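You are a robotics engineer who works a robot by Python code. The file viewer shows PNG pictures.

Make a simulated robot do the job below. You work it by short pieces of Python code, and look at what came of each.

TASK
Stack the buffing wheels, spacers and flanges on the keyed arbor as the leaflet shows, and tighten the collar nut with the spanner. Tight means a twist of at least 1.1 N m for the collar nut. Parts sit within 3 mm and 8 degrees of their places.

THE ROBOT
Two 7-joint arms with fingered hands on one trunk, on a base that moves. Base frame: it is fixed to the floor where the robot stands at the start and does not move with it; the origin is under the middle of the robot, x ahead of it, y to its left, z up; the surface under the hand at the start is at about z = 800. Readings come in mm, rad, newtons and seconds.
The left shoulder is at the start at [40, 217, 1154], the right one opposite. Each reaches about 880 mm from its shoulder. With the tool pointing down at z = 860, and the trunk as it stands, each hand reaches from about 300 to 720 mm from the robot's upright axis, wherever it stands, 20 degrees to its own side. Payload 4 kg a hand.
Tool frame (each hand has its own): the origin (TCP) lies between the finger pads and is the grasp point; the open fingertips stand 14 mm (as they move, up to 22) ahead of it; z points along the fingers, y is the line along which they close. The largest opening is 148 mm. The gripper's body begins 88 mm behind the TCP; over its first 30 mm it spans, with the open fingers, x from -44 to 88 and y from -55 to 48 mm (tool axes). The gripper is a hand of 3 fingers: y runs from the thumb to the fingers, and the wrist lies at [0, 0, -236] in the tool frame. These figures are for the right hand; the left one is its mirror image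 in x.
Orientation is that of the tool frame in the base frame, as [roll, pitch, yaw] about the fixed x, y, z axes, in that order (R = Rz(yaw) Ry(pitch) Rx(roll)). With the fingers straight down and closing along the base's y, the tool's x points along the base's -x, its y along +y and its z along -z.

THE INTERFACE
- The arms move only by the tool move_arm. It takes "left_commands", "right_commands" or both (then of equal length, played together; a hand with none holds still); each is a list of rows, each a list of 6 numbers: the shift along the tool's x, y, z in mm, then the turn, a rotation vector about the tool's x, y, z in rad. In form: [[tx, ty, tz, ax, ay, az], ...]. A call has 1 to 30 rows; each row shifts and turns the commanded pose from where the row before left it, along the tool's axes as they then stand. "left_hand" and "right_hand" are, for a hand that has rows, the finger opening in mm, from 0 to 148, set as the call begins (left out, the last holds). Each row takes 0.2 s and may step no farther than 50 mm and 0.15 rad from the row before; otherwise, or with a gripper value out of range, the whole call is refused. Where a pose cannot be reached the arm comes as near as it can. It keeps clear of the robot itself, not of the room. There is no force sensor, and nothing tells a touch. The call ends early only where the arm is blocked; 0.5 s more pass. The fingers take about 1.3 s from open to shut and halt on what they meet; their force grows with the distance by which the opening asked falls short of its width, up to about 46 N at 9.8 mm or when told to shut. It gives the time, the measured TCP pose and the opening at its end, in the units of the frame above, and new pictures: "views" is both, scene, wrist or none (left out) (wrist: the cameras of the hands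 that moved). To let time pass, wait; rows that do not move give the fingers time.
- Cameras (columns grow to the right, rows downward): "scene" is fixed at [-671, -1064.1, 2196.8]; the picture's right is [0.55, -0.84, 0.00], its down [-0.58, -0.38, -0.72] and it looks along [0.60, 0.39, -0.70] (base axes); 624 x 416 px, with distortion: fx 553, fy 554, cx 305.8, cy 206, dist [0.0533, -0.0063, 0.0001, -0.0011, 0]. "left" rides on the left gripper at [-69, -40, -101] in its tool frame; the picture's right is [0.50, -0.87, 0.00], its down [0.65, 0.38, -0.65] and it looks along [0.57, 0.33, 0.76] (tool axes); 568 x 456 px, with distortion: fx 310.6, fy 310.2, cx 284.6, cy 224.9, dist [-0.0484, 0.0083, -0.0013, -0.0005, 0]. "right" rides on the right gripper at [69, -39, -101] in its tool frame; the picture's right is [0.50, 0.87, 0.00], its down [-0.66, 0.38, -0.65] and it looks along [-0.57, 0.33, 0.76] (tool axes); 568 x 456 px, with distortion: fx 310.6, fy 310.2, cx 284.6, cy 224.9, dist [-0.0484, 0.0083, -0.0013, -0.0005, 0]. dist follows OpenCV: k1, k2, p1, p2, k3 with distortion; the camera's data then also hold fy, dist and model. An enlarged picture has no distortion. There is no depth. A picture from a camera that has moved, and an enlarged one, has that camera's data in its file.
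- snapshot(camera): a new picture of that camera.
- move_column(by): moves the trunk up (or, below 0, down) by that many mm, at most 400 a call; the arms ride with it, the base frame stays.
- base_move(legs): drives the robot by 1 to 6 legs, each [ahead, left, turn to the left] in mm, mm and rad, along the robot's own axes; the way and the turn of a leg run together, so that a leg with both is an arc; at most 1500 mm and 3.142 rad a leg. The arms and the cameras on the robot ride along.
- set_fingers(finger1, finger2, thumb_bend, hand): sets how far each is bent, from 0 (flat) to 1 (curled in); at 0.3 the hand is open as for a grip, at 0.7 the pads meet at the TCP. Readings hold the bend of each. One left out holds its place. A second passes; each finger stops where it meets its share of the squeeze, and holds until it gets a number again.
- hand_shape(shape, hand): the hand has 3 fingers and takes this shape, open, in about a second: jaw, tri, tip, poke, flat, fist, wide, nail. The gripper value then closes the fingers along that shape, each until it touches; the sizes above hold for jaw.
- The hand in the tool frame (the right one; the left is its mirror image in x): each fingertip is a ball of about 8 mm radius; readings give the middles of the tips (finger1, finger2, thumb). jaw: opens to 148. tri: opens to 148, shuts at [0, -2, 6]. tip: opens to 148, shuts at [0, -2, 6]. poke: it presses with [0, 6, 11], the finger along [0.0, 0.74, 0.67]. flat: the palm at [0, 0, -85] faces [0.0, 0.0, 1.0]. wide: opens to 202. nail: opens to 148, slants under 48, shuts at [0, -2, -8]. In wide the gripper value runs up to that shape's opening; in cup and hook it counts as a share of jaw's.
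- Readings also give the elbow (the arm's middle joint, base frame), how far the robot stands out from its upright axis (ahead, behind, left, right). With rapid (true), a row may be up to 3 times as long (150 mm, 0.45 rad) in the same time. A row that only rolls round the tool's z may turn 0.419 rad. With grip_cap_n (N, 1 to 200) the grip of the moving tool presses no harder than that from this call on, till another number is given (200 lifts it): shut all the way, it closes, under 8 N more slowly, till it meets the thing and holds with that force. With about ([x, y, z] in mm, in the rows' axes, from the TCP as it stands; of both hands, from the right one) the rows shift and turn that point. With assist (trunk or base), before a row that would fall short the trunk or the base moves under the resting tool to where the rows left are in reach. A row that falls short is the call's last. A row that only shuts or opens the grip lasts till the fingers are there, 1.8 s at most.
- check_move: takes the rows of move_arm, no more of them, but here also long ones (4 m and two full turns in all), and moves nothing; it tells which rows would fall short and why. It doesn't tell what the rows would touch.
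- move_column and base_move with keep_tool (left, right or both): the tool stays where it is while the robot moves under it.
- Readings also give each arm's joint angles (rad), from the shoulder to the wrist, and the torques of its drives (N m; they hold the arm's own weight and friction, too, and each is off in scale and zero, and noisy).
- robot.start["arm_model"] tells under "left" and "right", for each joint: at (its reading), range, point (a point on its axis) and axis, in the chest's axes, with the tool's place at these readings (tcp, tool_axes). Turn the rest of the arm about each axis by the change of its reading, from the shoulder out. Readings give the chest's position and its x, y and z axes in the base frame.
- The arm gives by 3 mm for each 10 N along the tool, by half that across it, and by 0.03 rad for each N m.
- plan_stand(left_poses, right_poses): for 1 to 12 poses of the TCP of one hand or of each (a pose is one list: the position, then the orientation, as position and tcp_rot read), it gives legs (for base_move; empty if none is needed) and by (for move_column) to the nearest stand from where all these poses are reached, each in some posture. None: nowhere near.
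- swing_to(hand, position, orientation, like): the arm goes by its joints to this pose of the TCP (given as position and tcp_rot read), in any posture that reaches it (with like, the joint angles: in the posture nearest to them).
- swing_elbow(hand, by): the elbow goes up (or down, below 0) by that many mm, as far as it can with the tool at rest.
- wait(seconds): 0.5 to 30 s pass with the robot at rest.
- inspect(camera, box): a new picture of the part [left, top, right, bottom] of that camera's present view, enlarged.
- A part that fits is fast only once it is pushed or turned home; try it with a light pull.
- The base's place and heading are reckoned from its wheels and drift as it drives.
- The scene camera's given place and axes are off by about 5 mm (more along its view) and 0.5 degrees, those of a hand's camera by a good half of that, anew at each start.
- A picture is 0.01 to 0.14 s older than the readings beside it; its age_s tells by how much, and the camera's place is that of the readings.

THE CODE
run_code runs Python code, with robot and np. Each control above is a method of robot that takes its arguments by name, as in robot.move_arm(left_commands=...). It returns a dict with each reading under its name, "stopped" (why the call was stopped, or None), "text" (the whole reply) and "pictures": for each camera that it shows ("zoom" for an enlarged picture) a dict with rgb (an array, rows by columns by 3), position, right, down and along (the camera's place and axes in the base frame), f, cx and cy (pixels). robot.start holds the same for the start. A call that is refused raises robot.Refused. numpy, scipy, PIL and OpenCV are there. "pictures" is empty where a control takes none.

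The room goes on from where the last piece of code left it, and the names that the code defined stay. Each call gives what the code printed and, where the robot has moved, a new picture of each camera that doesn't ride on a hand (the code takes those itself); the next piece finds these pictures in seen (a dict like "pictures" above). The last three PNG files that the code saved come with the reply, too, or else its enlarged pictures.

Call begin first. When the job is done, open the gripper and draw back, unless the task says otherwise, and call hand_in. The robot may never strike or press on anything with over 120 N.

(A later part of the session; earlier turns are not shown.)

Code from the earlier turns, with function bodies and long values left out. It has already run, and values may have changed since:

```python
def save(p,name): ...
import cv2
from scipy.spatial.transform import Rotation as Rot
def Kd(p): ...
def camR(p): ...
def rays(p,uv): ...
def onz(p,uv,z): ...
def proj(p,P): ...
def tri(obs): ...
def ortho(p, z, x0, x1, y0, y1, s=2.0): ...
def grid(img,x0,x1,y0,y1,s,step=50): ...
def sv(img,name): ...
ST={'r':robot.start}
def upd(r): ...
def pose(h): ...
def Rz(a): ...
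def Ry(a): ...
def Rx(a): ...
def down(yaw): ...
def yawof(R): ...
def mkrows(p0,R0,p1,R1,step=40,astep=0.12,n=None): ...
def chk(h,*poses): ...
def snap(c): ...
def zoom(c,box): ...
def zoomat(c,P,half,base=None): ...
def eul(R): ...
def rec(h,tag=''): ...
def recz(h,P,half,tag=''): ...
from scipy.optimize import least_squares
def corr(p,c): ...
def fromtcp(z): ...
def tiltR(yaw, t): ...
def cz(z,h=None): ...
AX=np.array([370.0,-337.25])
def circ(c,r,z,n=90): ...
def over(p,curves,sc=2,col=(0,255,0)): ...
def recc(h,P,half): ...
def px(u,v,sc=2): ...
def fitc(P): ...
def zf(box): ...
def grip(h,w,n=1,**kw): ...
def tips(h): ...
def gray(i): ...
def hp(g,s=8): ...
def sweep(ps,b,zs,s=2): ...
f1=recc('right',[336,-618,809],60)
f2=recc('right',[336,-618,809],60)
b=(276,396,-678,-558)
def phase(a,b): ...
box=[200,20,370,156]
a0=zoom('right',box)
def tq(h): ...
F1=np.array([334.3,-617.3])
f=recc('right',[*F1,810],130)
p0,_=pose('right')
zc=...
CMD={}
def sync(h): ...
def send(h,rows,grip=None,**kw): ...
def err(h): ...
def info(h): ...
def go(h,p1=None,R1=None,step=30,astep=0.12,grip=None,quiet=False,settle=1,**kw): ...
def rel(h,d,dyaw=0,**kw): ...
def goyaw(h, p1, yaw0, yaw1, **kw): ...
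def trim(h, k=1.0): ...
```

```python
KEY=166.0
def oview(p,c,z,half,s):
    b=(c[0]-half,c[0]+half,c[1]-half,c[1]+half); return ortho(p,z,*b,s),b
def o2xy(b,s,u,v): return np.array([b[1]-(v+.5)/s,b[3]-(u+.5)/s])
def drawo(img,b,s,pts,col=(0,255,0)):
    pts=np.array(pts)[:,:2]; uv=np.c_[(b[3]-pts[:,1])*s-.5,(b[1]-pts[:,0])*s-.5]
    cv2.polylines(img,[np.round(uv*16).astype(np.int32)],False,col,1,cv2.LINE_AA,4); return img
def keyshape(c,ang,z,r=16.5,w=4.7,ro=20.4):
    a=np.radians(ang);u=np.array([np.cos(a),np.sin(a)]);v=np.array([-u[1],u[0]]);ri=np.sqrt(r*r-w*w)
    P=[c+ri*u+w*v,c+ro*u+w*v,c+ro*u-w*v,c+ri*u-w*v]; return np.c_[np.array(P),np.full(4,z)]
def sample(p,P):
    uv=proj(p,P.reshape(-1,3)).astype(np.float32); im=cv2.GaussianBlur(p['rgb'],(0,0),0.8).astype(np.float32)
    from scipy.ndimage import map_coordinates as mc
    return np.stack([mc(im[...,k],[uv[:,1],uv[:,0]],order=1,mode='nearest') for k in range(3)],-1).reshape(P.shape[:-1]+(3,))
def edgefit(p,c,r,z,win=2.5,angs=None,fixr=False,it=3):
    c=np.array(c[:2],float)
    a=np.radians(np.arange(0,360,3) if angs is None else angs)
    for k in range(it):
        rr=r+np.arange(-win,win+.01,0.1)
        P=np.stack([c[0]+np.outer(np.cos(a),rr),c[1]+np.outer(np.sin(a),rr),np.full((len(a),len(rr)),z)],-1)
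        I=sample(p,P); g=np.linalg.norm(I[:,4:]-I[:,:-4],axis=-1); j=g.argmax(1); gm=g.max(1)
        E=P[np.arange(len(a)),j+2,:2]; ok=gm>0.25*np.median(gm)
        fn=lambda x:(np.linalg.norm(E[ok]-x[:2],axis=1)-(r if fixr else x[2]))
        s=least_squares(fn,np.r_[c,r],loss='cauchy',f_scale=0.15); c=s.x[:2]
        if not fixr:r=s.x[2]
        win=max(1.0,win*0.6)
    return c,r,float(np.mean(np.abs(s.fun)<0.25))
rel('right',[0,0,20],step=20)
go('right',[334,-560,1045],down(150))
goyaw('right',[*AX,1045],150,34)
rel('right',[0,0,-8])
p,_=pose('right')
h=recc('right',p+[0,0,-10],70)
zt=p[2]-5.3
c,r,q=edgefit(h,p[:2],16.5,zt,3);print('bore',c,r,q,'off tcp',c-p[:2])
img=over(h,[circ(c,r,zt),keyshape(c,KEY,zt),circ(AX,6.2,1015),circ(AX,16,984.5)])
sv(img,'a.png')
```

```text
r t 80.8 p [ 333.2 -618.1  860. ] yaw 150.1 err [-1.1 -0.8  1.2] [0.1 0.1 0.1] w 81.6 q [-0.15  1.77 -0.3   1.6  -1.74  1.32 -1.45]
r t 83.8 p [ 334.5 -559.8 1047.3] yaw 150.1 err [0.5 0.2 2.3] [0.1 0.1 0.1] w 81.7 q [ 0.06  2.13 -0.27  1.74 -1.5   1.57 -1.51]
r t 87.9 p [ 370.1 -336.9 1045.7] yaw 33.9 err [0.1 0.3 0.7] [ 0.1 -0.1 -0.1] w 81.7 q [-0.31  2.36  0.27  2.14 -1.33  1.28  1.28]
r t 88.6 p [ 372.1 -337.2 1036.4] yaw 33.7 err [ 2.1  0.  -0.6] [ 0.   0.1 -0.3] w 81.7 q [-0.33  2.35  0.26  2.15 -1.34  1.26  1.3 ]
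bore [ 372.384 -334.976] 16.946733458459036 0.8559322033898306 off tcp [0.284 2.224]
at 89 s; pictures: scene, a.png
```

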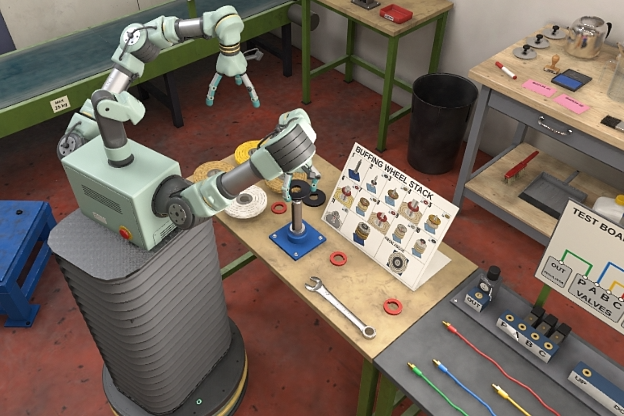

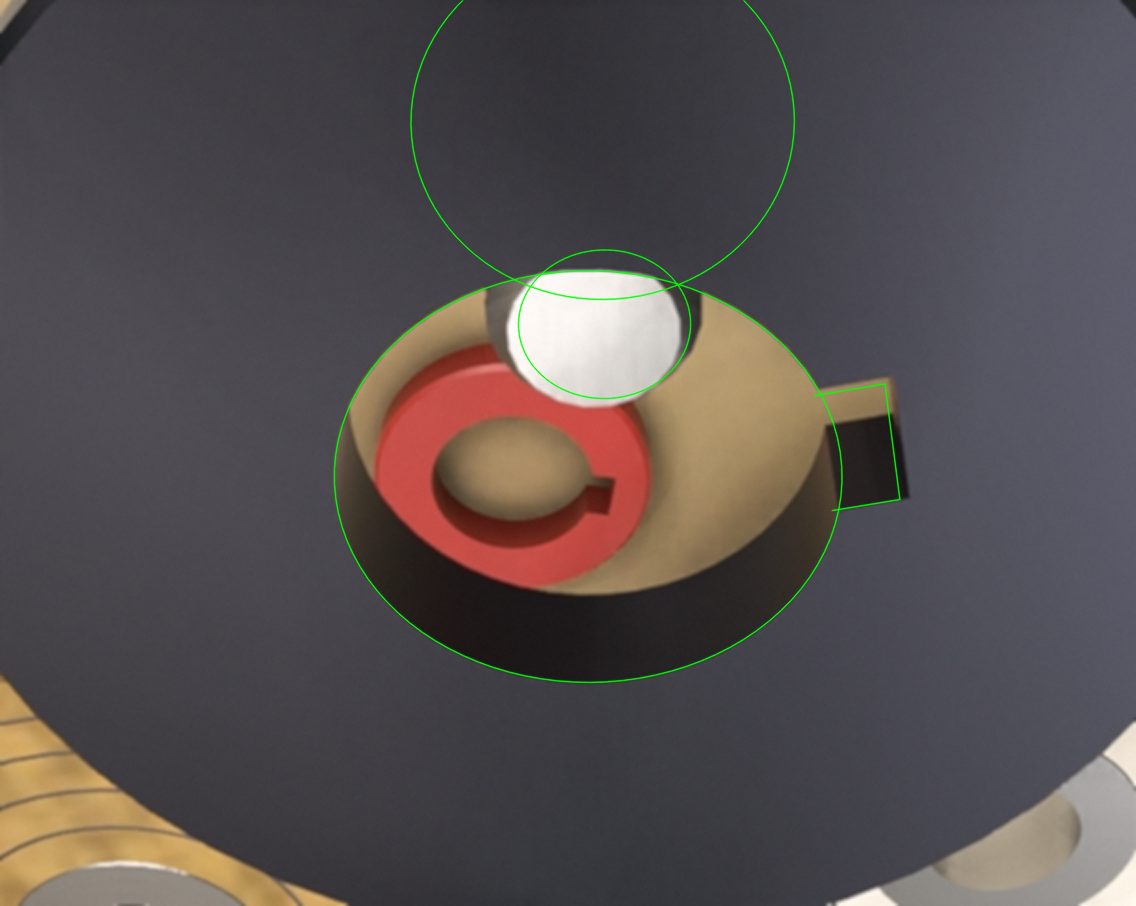

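```python
for z in (808,809,810,811):
    print(z,[ (np.round(c,2),round(r,2),round(q,2)) for c,r,q in [edgefit(g,F1,16.4,z,1.5) for g in (f1,f2,f)]])
print('cam',h['position'],'tcp',h['tcp'])
for z in (1031,1032,1033,1034,1035):
    c,r,q=edgefit(h,onz(h,proj(h,[372.38,-334.98,zt]),z),16.9*(h['position'][2]-z)/(h['position'][2]-zt),z,1.5);print(z,c,r,q)
for z in (1014,1015,1016):
    print(z,edgefit(h,onz(h,px(594,331),z),6.2,z,1.0,angs=np.arange(-50,180,3)))
```

```text
808 [(array([ 334.24, -617.51]), np.float64(16.7), 0.78), (array([ 333.03, -616.79]), np.float64(16.65), 0.86), (array([ 332.17, -617.71]), np.float64(16.78), 0.85)]
809 [(array([ 334.25, -617.8 ]), np.float64(16.64), 0.78), (array([ 333.32, -616.79]), np.float64(16.58), 0.87), (array([ 332.8 , -617.71]), np.float64(16.64), 0.85)]
810 [(array([ 334.27, -618.09]), np.float64(16.58), 0.78), (array([ 333.62, -616.79]), np.float64(16.52), 0.87), (array([ 333.43, -617.71]), np.float64(16.51), 0.85)]
811 [(array([ 334.29, -618.38]), np.float64(16.52), 0.78), (array([ 333.93, -616.78]), np.float64(16.46), 0.86), (array([ 334.06, -617.7 ]), np.float64(16.38), 0.85)]
cam [ 337.876 -406.512 1139.063] tcp [ 372.1 -337.2 1036.4]
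1031 [ 372.417 -334.916] 16.945999642603898 0.8728813559322034
1032 [ 372.096 -335.58 ] 16.78857826122374 0.8813559322033898
1033 [ 371.777 -336.242] 16.63119666557477 0.8813559322033898
1034 [ 371.457 -336.906] 16.475672797296514 0.8813559322033898
1035 [ 371.137 -337.569] 16.31823060382249 0.8813559322033898
1014 (array([ 371.262, -336.431]), np.float64(6.313077971419688), 1.0)
1015 (array([ 370.998, -336.98 ]), np.float64(6.255590898798229), 1.0)
1016 (array([ 370.725, -337.555]), np.float64(6.213786547622466), 1.0)
at 89 s; pictures: none, as the robot has not moved
```

```python
def boreinhand(h,r=16.47,dz=105.0,angs=None,c0=None,win=3):
    # top-face height from the known bore radius
    z=h['position'][2]-dz; c0=h['tcp'][:2] if c0 is None else c0
    c,r1,q=edgefit(h,c0,r,z,win,angs=angs)
    o=h['position']; k=r/r1
    return o[:2]+(c-o[:2])*k, o[2]+(z-o[2])*k, q
rel('right',[0,0,-30],step=10)
p,_=pose('right');h=recc('right',p+[0,0,0],70)
zt=h['position'][2]-105.06
c,r,q=edgefit(h,p[:2],16.47,zt,2.5);print('bore',c,r,q,zt)
ct,rt,qt=edgefit(h,AX,6.25,1015,1.5);print('tip',ct,rt,qt)
sv(over(h,[circ(c,r,zt),keyshape(c,KEY,zt),circ(ct,6.25,1015),circ(ct,13.5,987),circ(ct,16,984.5)]),'a.png')
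```

```text
r t 89.6 p [ 370.4 -337.5 1007.1] yaw 33.9 err [ 0.4 -0.3  0.1] [-0.   0.1 -0.1] w 82.0 q [-0.39  2.34  0.25  2.18 -1.39  1.18  1.37]
bore [ 371.439 -336.888] 16.47718792515531 0.7304347826086957 1004.6046651120666
tip [ 371.335 -336.305] 6.259065620742605 0.9745762711864406
at 90 s; pictures: scene, a.png
```

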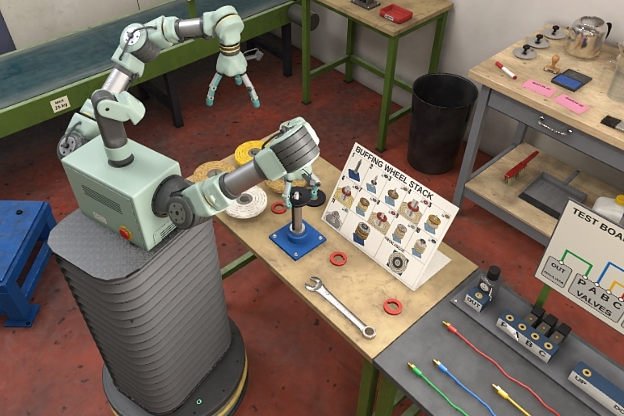

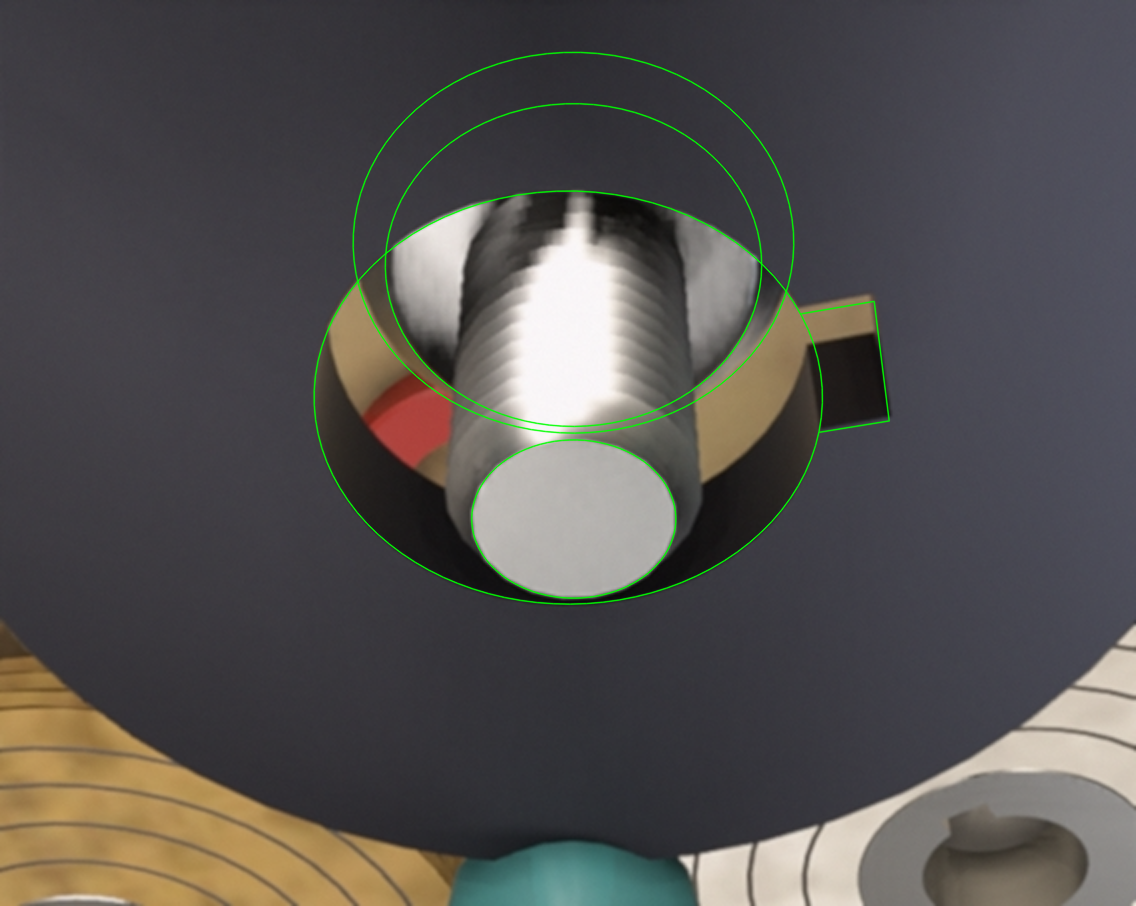

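```python
def descend(h,total,st=5,lim=2.2):
    e0=err(h)[0][2]; n=int(np.ceil(total/st))
    for i in range(n):
        rel(h,[0,0,-total/n],quiet=True,step=max(2.6,st/2+.1),settle=0)
        e,a=err(h);t=np.array(ST['r'][h+'_fingertips'])
        print(round(CMD[h][0][2],1),e.round(1),a.round(1),tq(h).round(1),t[:,2],ST['r'][h+'_grip_width'])
        if e[2]>lim: print('resist'); return False
    return True
rel('right',[-0.1,0.5,0],dyaw=-0.7)
ok=descend('right',36,4)
p,_=pose('right');h=recc('right',p+[0,0,10],110)
zt=h['position'][2]-105.06
sv(over(h,[circ(AX,16.47,zt),circ(AX,45,zt-1),keyshape(AX,KEY,zt)]),'a.png')
```

```text
r t 90.1 p [ 370.1 -336.  1007.9] yaw 33.4 err [0.2 0.7 0.9] [0.2 0.  0.1] w 82.0 q [-0.39  2.34  0.25  2.18 -1.39  1.17  1.38]
1003.0 [-0.   0.5  1. ] [0.2 0.  0.1] [11.3  8.3  5.  -3.  -0.1 -0.1  0.1] [6.1 5.4 6.2] 82.0
999.0 [1.1 0.2 0. ] [0.2 0.  0.1] [12.5  8.3  4.8 -2.8 -0.1 -0.1  0.1] [6.1 6.6 6.2] 82.0
995.0 [1.3 0.2 0.5] [ 0.2 -0.  -0. ] [11.6  9.4  5.4 -2.8 -0.  -0.4  0. ] [6.1 6.6 6.2] 82.0
991.0 [0.8 0.3 0.7] [0.2 0.  0. ] [11.4  8.1  5.  -3.6 -0.1 -0.3  0. ] [6.1 6.6 6.2] 82.0
987.0 [-0.2  1.3  1.6] [0.2 0.  0. ] [11.6  9.2  5.4 -2.8 -0.  -0.4  0.1] [6.1 5.9 6.2] 82.0
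983.0 [-0.8  0.4  0.3] [ 0.1  0.2 -0. ] [11.9  8.2  5.1 -3.3 -0.3 -0.6  0. ] [5.6 5.7 6.2] 82.1
979.0 [ 0.6 -0.3  1.2] [0.  0.  0.1] [11.9  8.2  5.3 -2.7 -0.1 -0.5  0. ] [6.4 5.7 6.2] 82.1
975.0 [-0.1  0.9  0.8] [0.  0.  0.1] [11.7  8.9  5.4 -2.5 -0.  -0.4  0.1] [6.6 6.1 6.1] 82.2
971.0 [0.1 0.6 1.1] [0.2 0.2 0. ] [11.9  8.9  5.4 -2.4 -0.1 -0.4  0.1] [6.6 6.1 6.1] 82.2
at 97 s; pictures: scene, a.png
```

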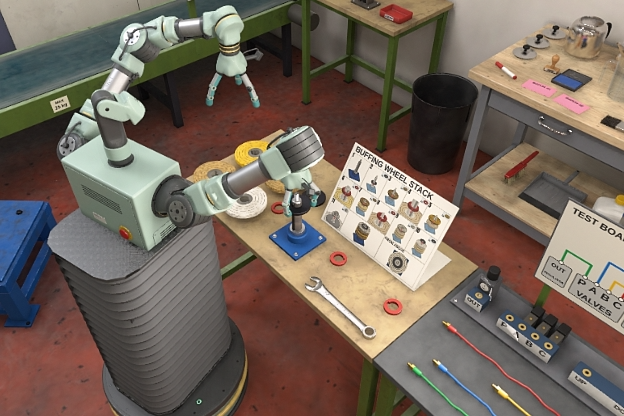

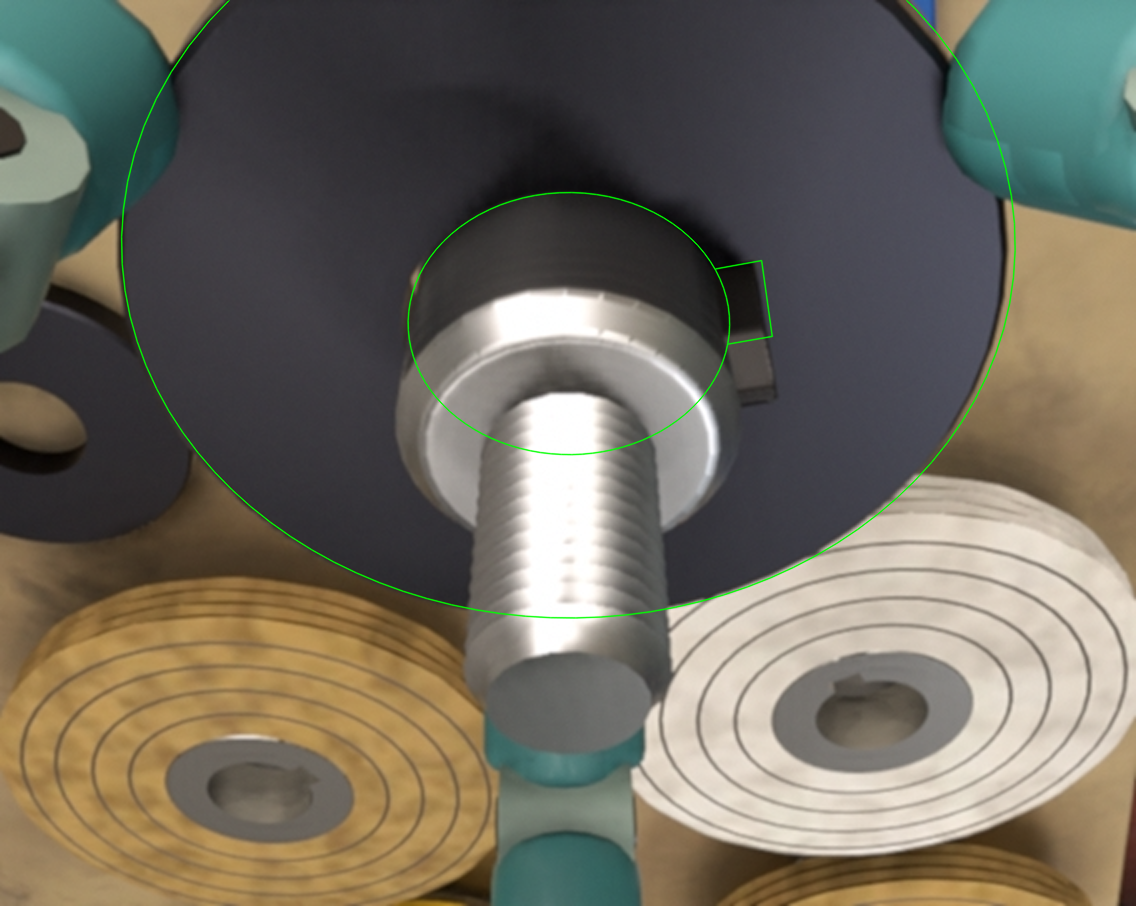

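```python
ok=descend('right',35,9)
save(snap('right'),'a.png')
if ok:
    grip('right',100,3); tips('right')
    upd(robot.wait(seconds=0.5))
    save(snap('right'),'b.png')
    save(zoom('scene',[257,180,337,260]),'c.png')
```

```text
962.2 [0.4 0.4 0.5] [0.2 0.1 0.1] [12.2  7.9  4.5 -2.8 -0.3 -0.2  0.1] [6.6 6.4 6.1] 82.1
953.5 [-1.   0.5  0.5] [0.2 0.1 0.1] [12.1  7.9  4.6 -1.9 -0.  -0.1  0.1] [6.6 6.4 6.1] 82.1
944.8 [-0.1  1.2 -0.5] [0.2 0.1 0.1] [12.2  8.6  5.1 -2.6 -0.  -0.2  0.1] [6.6 6.4 6.1] 82.1
936.0 [-1.3  0.4  0.4] [0.2 0.1 0.1] [13.1  7.7  5.  -2.4 -0.2 -0.4  0. ] [6.6 5.3 6.1] 82.2
w 99.4 bend [0.43, 0.43, 0.43] r [58.089 58.061 58.1  ] z [6.  6.2 6.4]
at 103 s; pictures: scene, a.png, b.png, c.png
```

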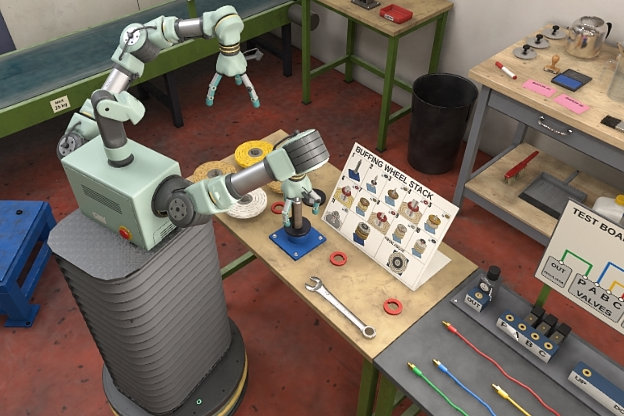

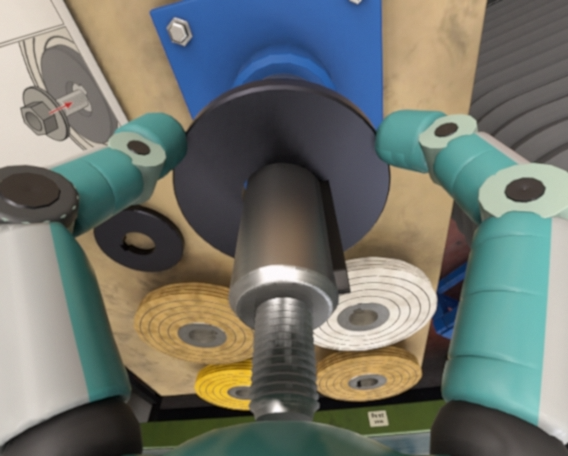

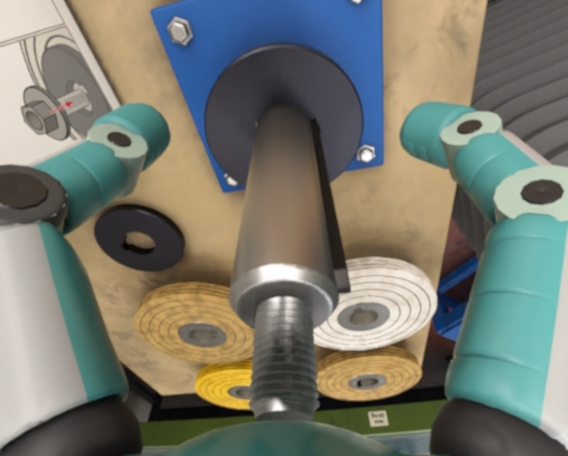

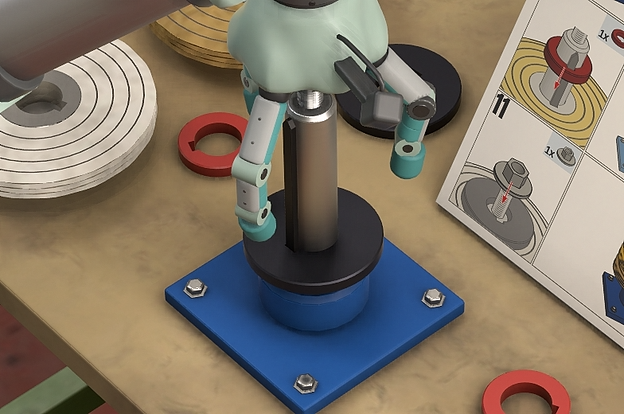

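```python
def heightof(h,r,z0,angs=None,win=3):
    # height of a rim of known radius that is centred on the arbor
    c,r1,q=edgefit(h,AX,r,z0,win,angs=angs); o=h['position']; d=AX-o[:2]
    k=(d@d)/((c-o[:2])@d); return round(o[2]+(z0-o[2])*k,1),round(r1*k,2),round(q,2)
h=recc('right',[*AX,868],85)
print(heightof(h,44.2,868,angs=np.r_[-200:-30:3]))
sv(over(h,[circ(AX,44.2,868),circ(AX,16.47,868)]),'a.png')
rel('right',[0,0,130])
chk('left',([420,150,1226],down(0)),([340,330,1226],down(0)))
```

```text
(np.float64(872.3), np.float64(44.55), 0.8)
r t 104.4 p [ 369.8 -333.8 1068.2] yaw 33.4 err [-0.1  2.9  2.2] [0.2 0.1 0.1] w 99.6 q [-0.29  2.34  0.33  2.11 -1.34  1.39  1.25]
every row is in reach
left fingertips at the last pose, as now bent (base frame): [[411.0, 372.0, 1220.0], [269.0, 373.0, 1219.0], [339.0, 249.0, 1220.0]]
at 104 s; pictures: scene, a.png
```

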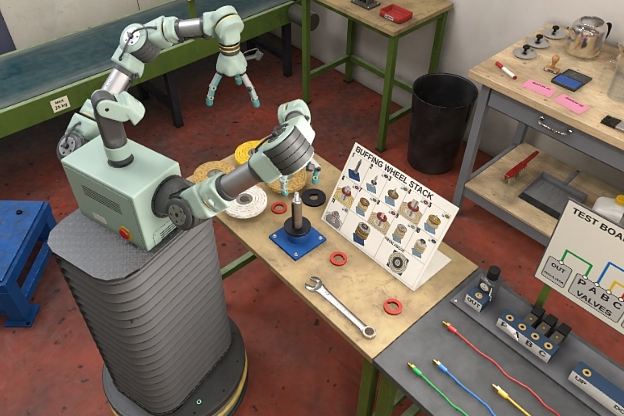

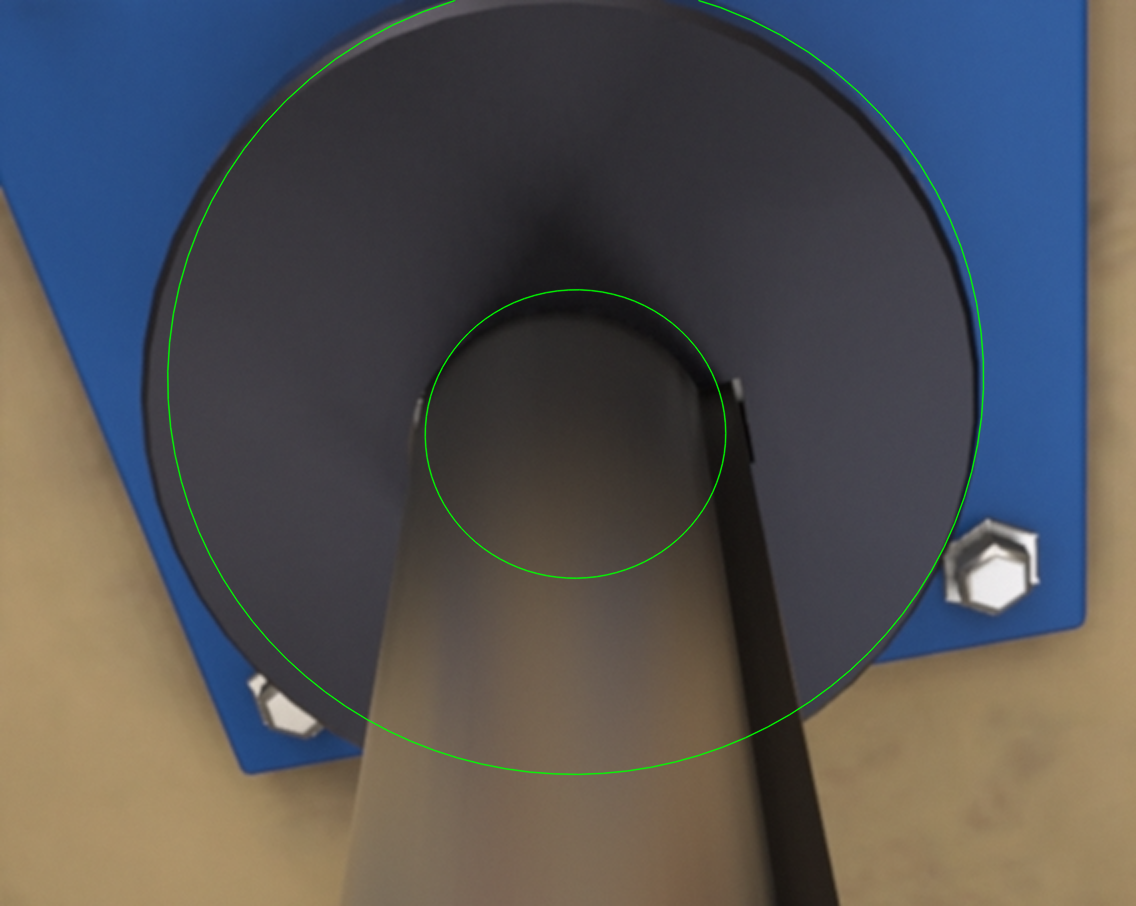

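```python
go('left',[420,150,1226],down(0));go('left',[340,330,1226],down(0))
go('right',[420,-200,1100],down(34))
w1=cz(rec('right'))
go('right',[470,-100,1080],down(34))
w2=cz(rec('right'))
b=(280,730,-330,220)
sv(grid(ortho(w1,821,*b,2),*b,2,50),'a.png');sv(grid(ortho(w2,821,*b,2),*b,2,50),'b.png')
```

```text
l t 106.9 p [ 416.8  152.7 1225.7] yaw 0.3 err [-3.2  2.7 -0.3] [-0.   0.1  0.3] w 148.0 q [ 2.34  0.55 -1.7   1.63 -1.72  2.28 -1.27]
l t 108.9 p [ 339.5  329.8 1226.6] yaw 0.3 err [-0.5 -0.2  0.6] [-0.   0.1  0.3] w 148.0 q [ 2.66  0.99 -1.97  1.84 -1.87  2.52 -1.71]
r t 111.4 p [ 419.9 -199.4 1100.3] yaw 33.9 err [-0.1  0.6  0.3] [-0.3  0.3 -0.1] w 99.6 q [-0.68  2.5   0.94  1.94 -1.42  1.62  1.49]
!! OFF None [-23.1 -38.6   7.7] [ 0.002 -0.001 -0.005]
time: 112.8
left_position: [339.0, 332.5, 1225.6]
left_tcp_rot: [-3.139, 0.0, -3.137]
left_grip_width: 148.0
left_shape: jaw
left_bend: [0.3, 0.3, 0.3]
left_fingertips: [[-70.8, 40.9, 6.3], [70.6, 41.2, 6.2], [-0.3, -81.9, 5.7]]
left_joint angles: [2.662, 0.995, -1.965, 1.841, -1.873, 2.52, -1.709]

r t 112.8 p [ 446.9 -138.6 1087.7] yaw 33.7 err [0. 0. 0.] [0. 0. 0.] w 99.6 q [-1.15  2.56  1.56  1.83 -1.88  2.08  1.54]
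Traceback (most recent call last):
  File "code27", line 5, in <module>
    go('right',[470,-100,1080],down(34))
    ~~^^^^^^^^^^^^^^^^^^^^^^^^^^^^^^^^^^
  File "code20", line 29, in go
    if not ok: raise RuntimeError('move fell short')
               ^^^^^^^^^^^^^^^^^^^^^^^^^^^^^^^^^^^^^
RuntimeError: move fell short
at 113 s; pictures: scene
```

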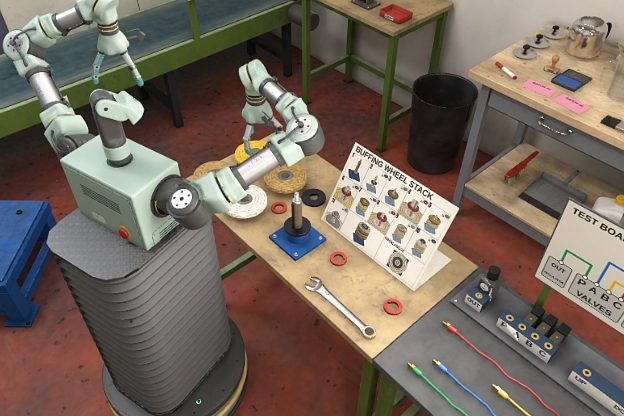

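```python
w2=cz(rec('right'))
b=(280,730,-330,220)
sv(grid(ortho(w1,821,*b,2),*b,2,50),'a.png');sv(grid(ortho(w2,821,*b,2),*b,2,50),'b.png')
AM=robot.start['arm_model']
def fk(h,q,chest=None,full=False):
    m=AM[h];R=np.eye(3);t=np.zeros(3);pts=[]
    for i in range(7):
        a=np.array(m['axis'][i]);a=a/np.linalg.norm(a);p=np.array(m['point'][i]);pts.append(R@p+t)
        Ri=Rot.from_rotvec(a*(q[i]-m['at'][i])).as_matrix()
        t=t+R@(p-Ri@p);R=R@Ri
    P=R@np.array(m['tcp'])+t; Rt=R@np.array(m['tool_axes']).T
    cp,cR=chest if chest is not None else (np.array(ST['r']['chest position']),np.array(ST['r']['chest axes']).T)
    if full: return cp+cR@P,cR@Rt,np.array(pts)@cR.T+cp
    return cp+cR@P,cR@Rt
print(fk('right',ST['r']['right_joint angles']),pose('right'),ST['r']['chest position'],ST['r']['right_elbow'])
def ik(h,P,R,q0,chest=None,w=3):
    rg=np.array(AM[h]['range']);lo=rg[:,0]+.05;hi=rg[:,1]-.05;q0=np.clip(q0,lo+1e-3,hi-1e-3)
    def f(q):
        p,Rr=fk(h,q,chest);u,s,vt=np.linalg.svd(Rr); return np.r_[p-P,Rot.from_matrix(u@vt@R.T).as_rotvec()*300,(q-q0)*w*np.array([1,1,1,.2,.5,.2,.1])*.3]
    s=least_squares(f,q0,bounds=(lo,hi)); return s.x,np.linalg.norm(s.fun[:6])
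for name,P in dict(white=(385,-85),tan1=(575,-125),tan2=(435,100),yellow=(620,45),nut=(650,-340),S2=(300,-735)).items():
    for q0 in ([0,2,0.3,1.8,-1.6,1.6,0],[1.5,0.6,-1.2,1.5,-1.6,1.6,0]):
        q,e=ik('right',np.array([*P,815]),down(60),np.array(q0)); print(name,q.round(2),round(e,1),fk('right',q,full=True)[2][3].round())
```

```text
(array([ 444.866, -136.728, 1091.276]), array([[-0.833, -0.553,  0.005],
       [-0.552,  0.834,  0.   ],
       [-0.004, -0.002, -1.   ]])) (array([ 446.9, -138.6, 1087.7]), array([[-0.832, -0.555,  0.001],
       [-0.555,  0.832,  0.002],
       [-0.002,  0.001, -1.   ]])) [4.5, 1.0, 1152.5] [334.5, -396.8, 1282.7]
white [-1.1   2.52  0.73  2.29 -1.89  0.88  1.84] 102.9 [ 325. -411. 1274.]
white [ 1.28  0.5  -1.57  2.09 -2.48  1.91  1.5 ] 0.0 [ 361. -363. 1059.]
tan1 [-1.1   2.52  0.7   1.86 -1.57  0.84  1.31] 137.3 [ 325. -411. 1273.]
tan1 [ 1.34  0.39 -1.49  1.3  -2.34  1.81  0.86] 0.0 [ 381. -324. 1077.]
tan2 [-1.1   2.52  0.91  2.26 -1.77  0.8   1.84] 244.9 [ 325. -408. 1278.]
tan2 [ 1.34 -0.02 -1.6   1.5  -2.39  1.86  1.47] 0.0 [ 395. -176. 1068.]
yellow [-1.1   2.52  0.85  1.94 -1.61  0.77  1.49] 261.1 [ 325. -409. 1277.]
yellow [ 1.37 -0.25 -1.45  0.39 -2.33  1.75  0.62] 0.0 [ 381.  -95. 1090.]
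nut [-1.1   2.52  0.43  1.44 -1.17  0.82  0.67] 102.5 [ 323. -417. 1267.]
nut [ 1.36  0.47 -1.42  0.62 -2.26  1.75  0.14] 0.0 [ 373. -352. 1088.]
S2 [ 0.08  1.38 -0.1   1.02 -2.27  1.76 -0.54] 0.0 [  76. -572. 1086.]
S2 [ 1.14  1.52 -1.52  1.02 -1.81  1.47 -0.43] 0.0 [  86. -576. 1136.]
at 113 s; pictures: a.png, b.png
```

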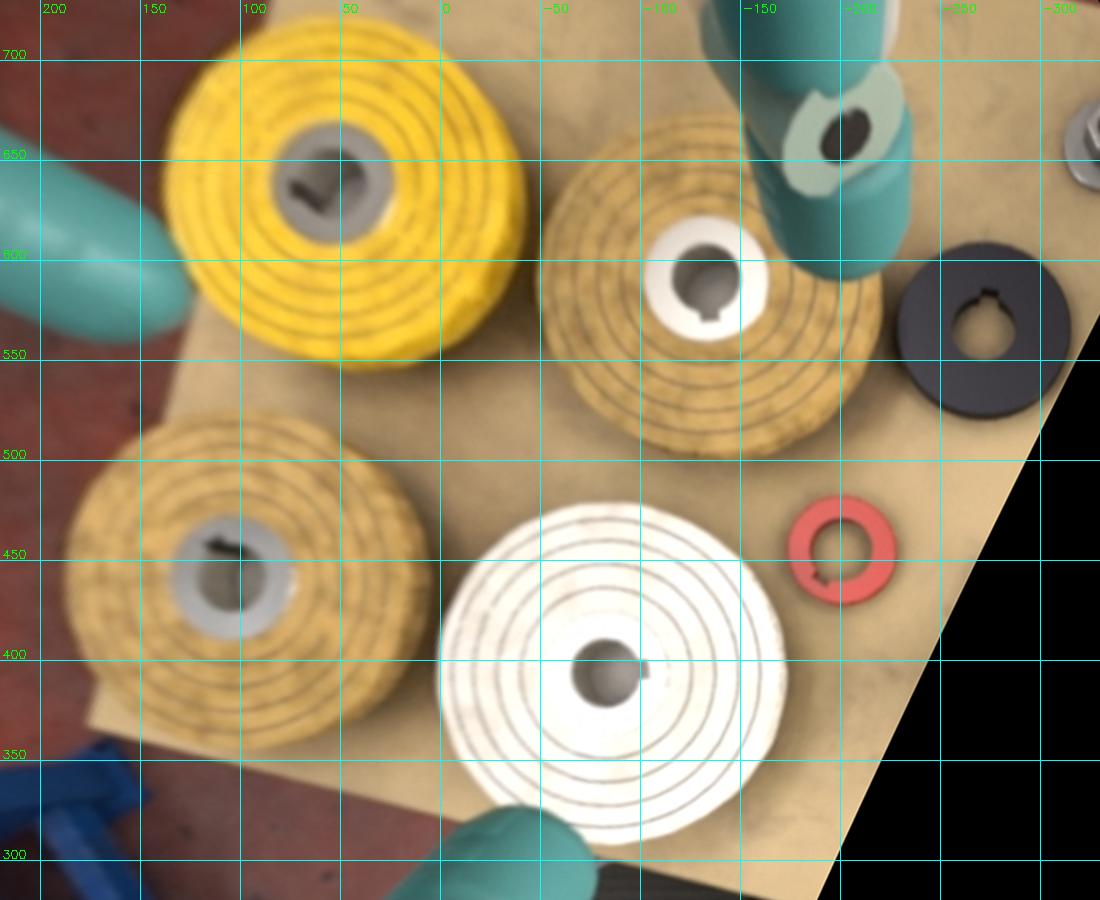

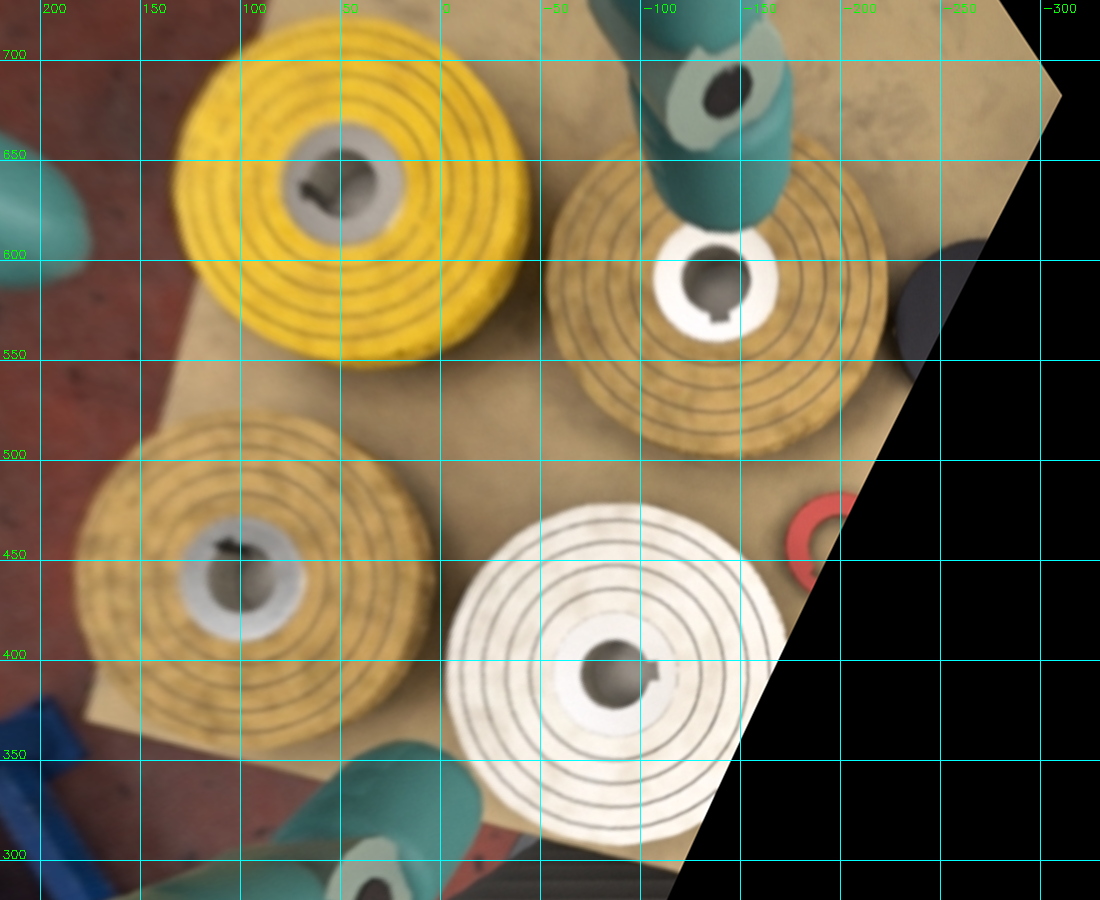

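```python
save(zoom('scene',[180,130,330,230]),'a.png')
go('right',[400,-300,1170],down(34))
go('right',[400,-400,1220],down(34))
q,e=ik('right',np.array([400,-400,1220.]),down(34),np.array([2.2,0.8,-1.9,1.7,-1.8,2.2,1.0]),w=20);print(q,e,fk('right',q,full=True)[2][3])
r=upd(robot.swing_to(hand='right',position=[400,-400,1220],orientation=eul(down(34)),like=[float(x) for x in q]));sync('right');info('right');print(r['right_elbow'],r['stopped'])
```

```text
r t 114.8 p [ 405.8 -301.4 1171.4] yaw 33.8 err [ 5.8 -1.4  1.4] [ 0.2  0.4 -0.2] w 99.6 q [-0.69  2.23  1.19  1.8  -1.78  2.23  1.04]
r t 117.0 p [ 403.  -399.4 1221.3] yaw 33.8 err [3.  0.6 1.3] [ 0.1  0.3 -0.2] w 99.6 q [-0.45  2.2   0.91  1.54 -1.92  2.43  0.53]
[ 2.494  1.007 -1.923  1.547 -2.257  2.722  0.374] 0.05669006812785464 [ 179.51  -508.087 1322.41 ]
r t 124.0 p [ 400.4 -401.2 1220.1] yaw 34.2 err [0. 0. 0.] [0. 0. 0.] w 99.6 q [ 2.51  1.01 -1.93  1.56 -2.25  2.72  0.38]
[177.4, -509.5, 1322.7] None
at 124 s; pictures: scene, a.png
```

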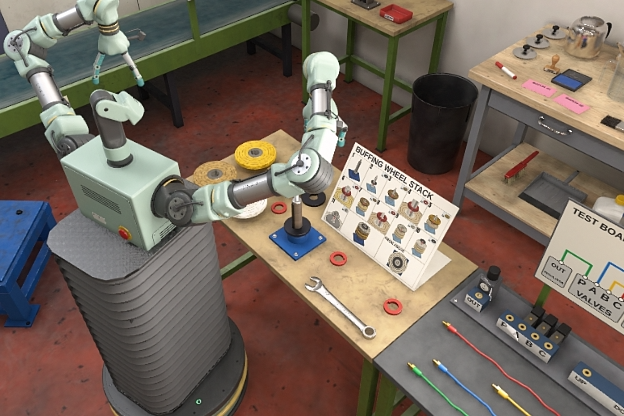

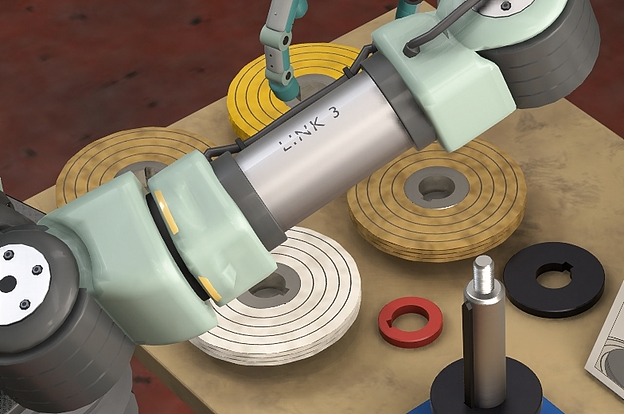

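```python
def info(h):
    r=ST['r'];p,R=pose(h);e=err(h)
    print(h[0],'t',r['time'],'p',p.round(1),'yaw %.1f'%yawof(R),'err',e[0].round(1),e[1].round(1),'w',r[h+'_grip_width'],'q',np.array(r[h+'_joint angles']).round(2),'elb',np.round(r[h+'_elbow']),'ch',r['chest position'][2])
go('right',[450,-280,1130],down(34))
go('right',[520,-170,1030],down(34))
WH=dict(tan1=np.array([582,-140.]),white=np.array([393,-90.]),tan2=np.array([438,88.]),yellow=np.array([626,36.]))
t1=recc('right',[*WH['tan1'],840],110)
v1=cz(rec('right'))
go('right',[560,-130,1000],down(120))
t2=recc('right',[*WH['tan1'],840],120)
v2=cz(rec('right'))
sv(np.hstack([t1['rgb'],t2['rgb']]),'a.png');sv(np.hstack([v1['rgb'],v2['rgb']]),'b.png')
```

```text
r t 126.1 p [ 449.1 -278.7 1129.5] yaw 33.7 err [-0.9  1.3 -0.5] [ 0.   0.4 -0.3] w 99.6 q [ 2.11  0.86 -1.65  1.75 -2.    2.31  1.06] elb [ 264. -475. 1287.] ch 1152.4
r t 128.5 p [ 519.3 -167.  1030.4] yaw 33.7 err [-0.7  3.   0.4] [ 0.   0.4 -0.3] w 99.6 q [ 1.82  0.58 -1.58  1.62 -2.06  2.08  1.32] elb [ 350. -391. 1232.] ch 1150.8
r t 131.9 p [ 559.5 -128.2 1000.4] yaw 119.9 err [-0.5  1.8  0.4] [-0.1  0.1 -0.1] w 99.6 q [ 1.84  0.43 -1.75  1.42 -1.92  1.87 -0.15] elb [ 373. -342. 1238.] ch 1150.8
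at 132 s; pictures: scene, a.png, b.png
```

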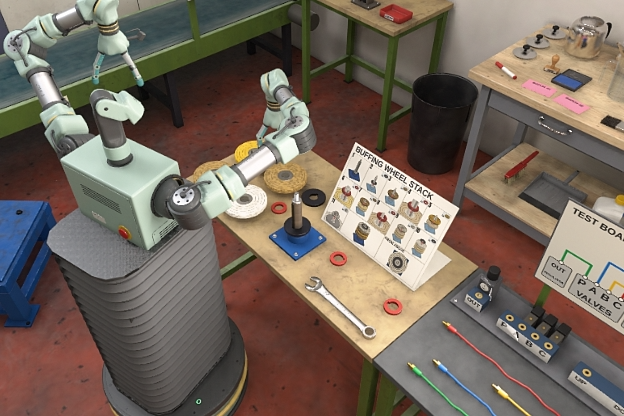

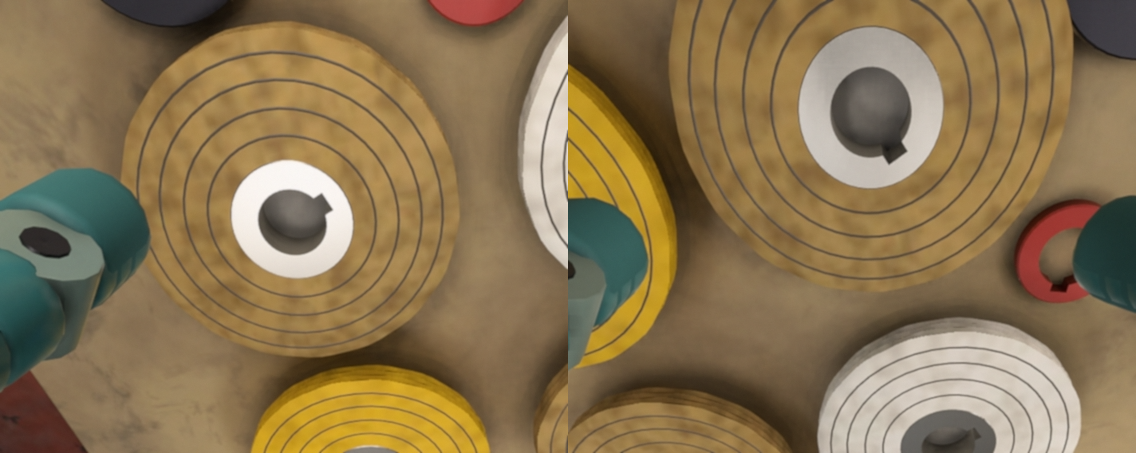

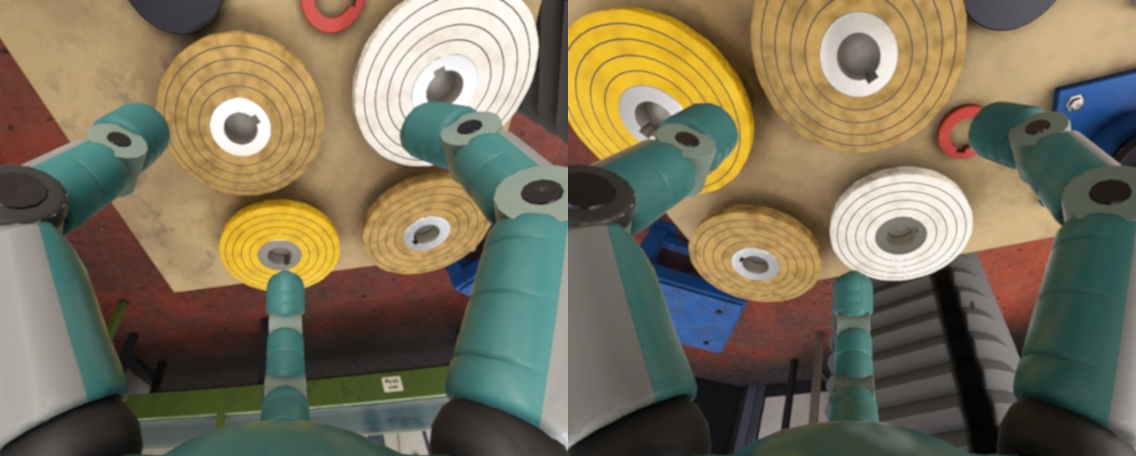

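```python
def hubfit(ps,c0,z0,r=29,win=4):
    obs=[]
    for p in ps:
        c,r1,q=edgefit(p,c0,r,z0,win); obs.append((p,proj(p,[*c,z0]))); print(c,r1,q)
    return tri(obs)
x,res=tri([(t1,(292,219)),(t2,(871-568,107))]);print(x,res)
x,res=hubfit([t1,t2],x[:2],x[2]);print(x,res)
T1=x.copy()
for p in (t1,t2):
    print('bore',edgefit(p,x[:2],16.5,x[2],1.2),'rim',edgefit(p,x[:2],80,x[2]-2,4))
ims=[]
for p in (t1,t2):
    img,b=oview(p,x[:2],x[2],35,8);drawo(img,b,8,circ(x,16.5,0));drawo(img,b,8,keyshape(x[:2],184,0));ims.append(img)
sv(np.hstack(ims),'a.png')
z=zoom('scene',[185,150,245,200]);save(z,'b.png')
```

```text
[ 576.904 -144.247  843.957] [0.65 0.65]
[ 577.664 -141.885] 29.299481564061878 0.8833333333333333
[ 575.122 -143.43 ] 29.141048196072422 0.9916666666666667
[ 576.073 -143.748  849.153] [0.155 0.155]
bore (array([ 576.063, -143.605]), np.float64(16.15182476045047), 0.9819819819819819) rim (array([ 575.696, -143.894]), np.float64(79.15175803782901), 0.4642857142857143)
bore (array([ 576.193, -143.881]), np.float64(16.11972493651851), 0.9819819819819819) rim (array([ 576.49, -143.96]), np.float64(78.72664226502458), 0.5729166666666666)
at 132 s; pictures: a.png, b.png
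```

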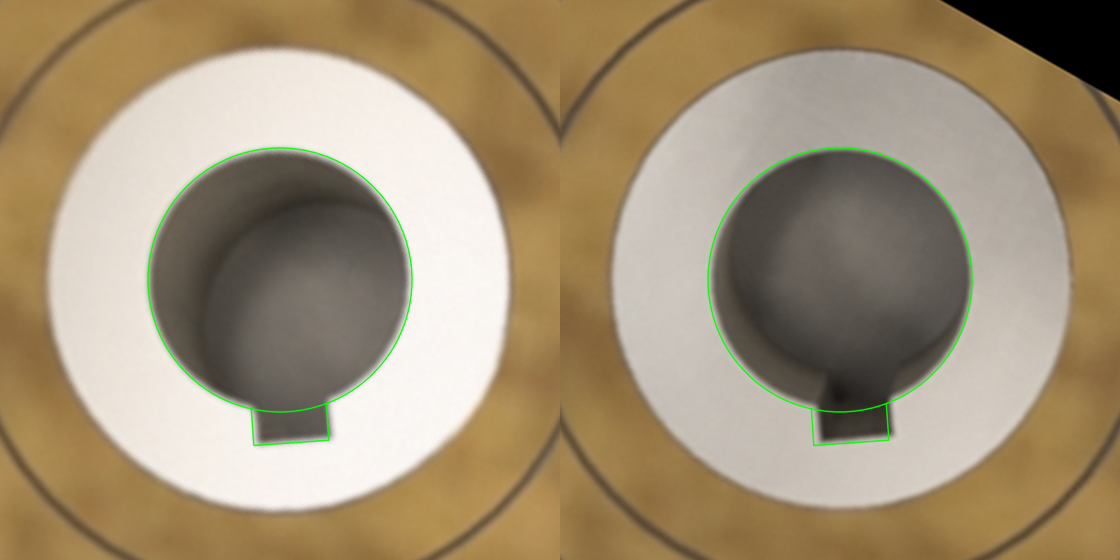

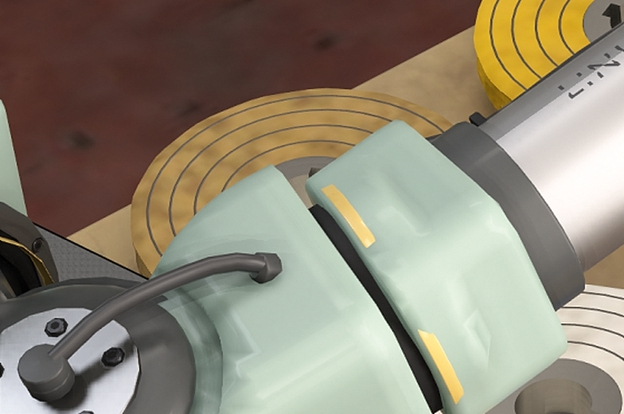

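```python
def armclear(h='right'):
    # least distance from the arm's links (axes) to the arbor's tip
    _,_,pts=fk(h,ST['r'][h+'_joint angles'],full=True); tip=np.array([*AX,1015]);d=[]
    for a,b in ((pts[1],pts[3]),(pts[3],pts[5])):
        t=np.clip((tip-a)@(b-a)/((b-a)@(b-a)),0,1);d.append(np.linalg.norm(a+t*(b-a)-tip))
    return round(min(d))
T1=np.array([576.3,-143.6])
upd(robot.hand_shape(shape='wide',hand='right'))
go('right',[*T1,930],down(90),grip=192);print(armclear())
go('right',[*T1,875],down(90),step=20);print(armclear());tips('right')
p=cz(rec('right'))
c,r,q=edgefit(p,T1,29.2,845,3);print(c,r,q)
sv(over(p,[circ(T1,80,843),circ(T1,16.5,845),keyshape(T1,184.5,845)]),'a.png')
```

```text
r t 134.3 p [ 575.1 -143.3  928.4] yaw 89.9 err [-1.2  0.3 -1.6] [-0.1  0.5 -0.1] w 191.7 q [ 1.69  0.44 -1.73  1.38 -2.01  1.8   0.36] elb [ 382. -346. 1188.] ch 1150.8
170
r t 135.4 p [ 575.9 -143.4  874.8] yaw 90.0 err [-0.4  0.2 -0.2] [-0.2  0.5  0. ] w 191.7 q [ 1.59  0.44 -1.74  1.37 -2.04  1.71  0.4 ] elb [ 384. -344. 1154.] ch 1150.8
138
w 191.7 bend [0.11, 0.12, 0.04] r [104.189 102.974 103.703] z [ -7.6  -7.9 -10.3]
[ 576.809 -142.612] 29.40161525026312 0.8166666666666667
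at 135 s; pictures: scene, a.png
```

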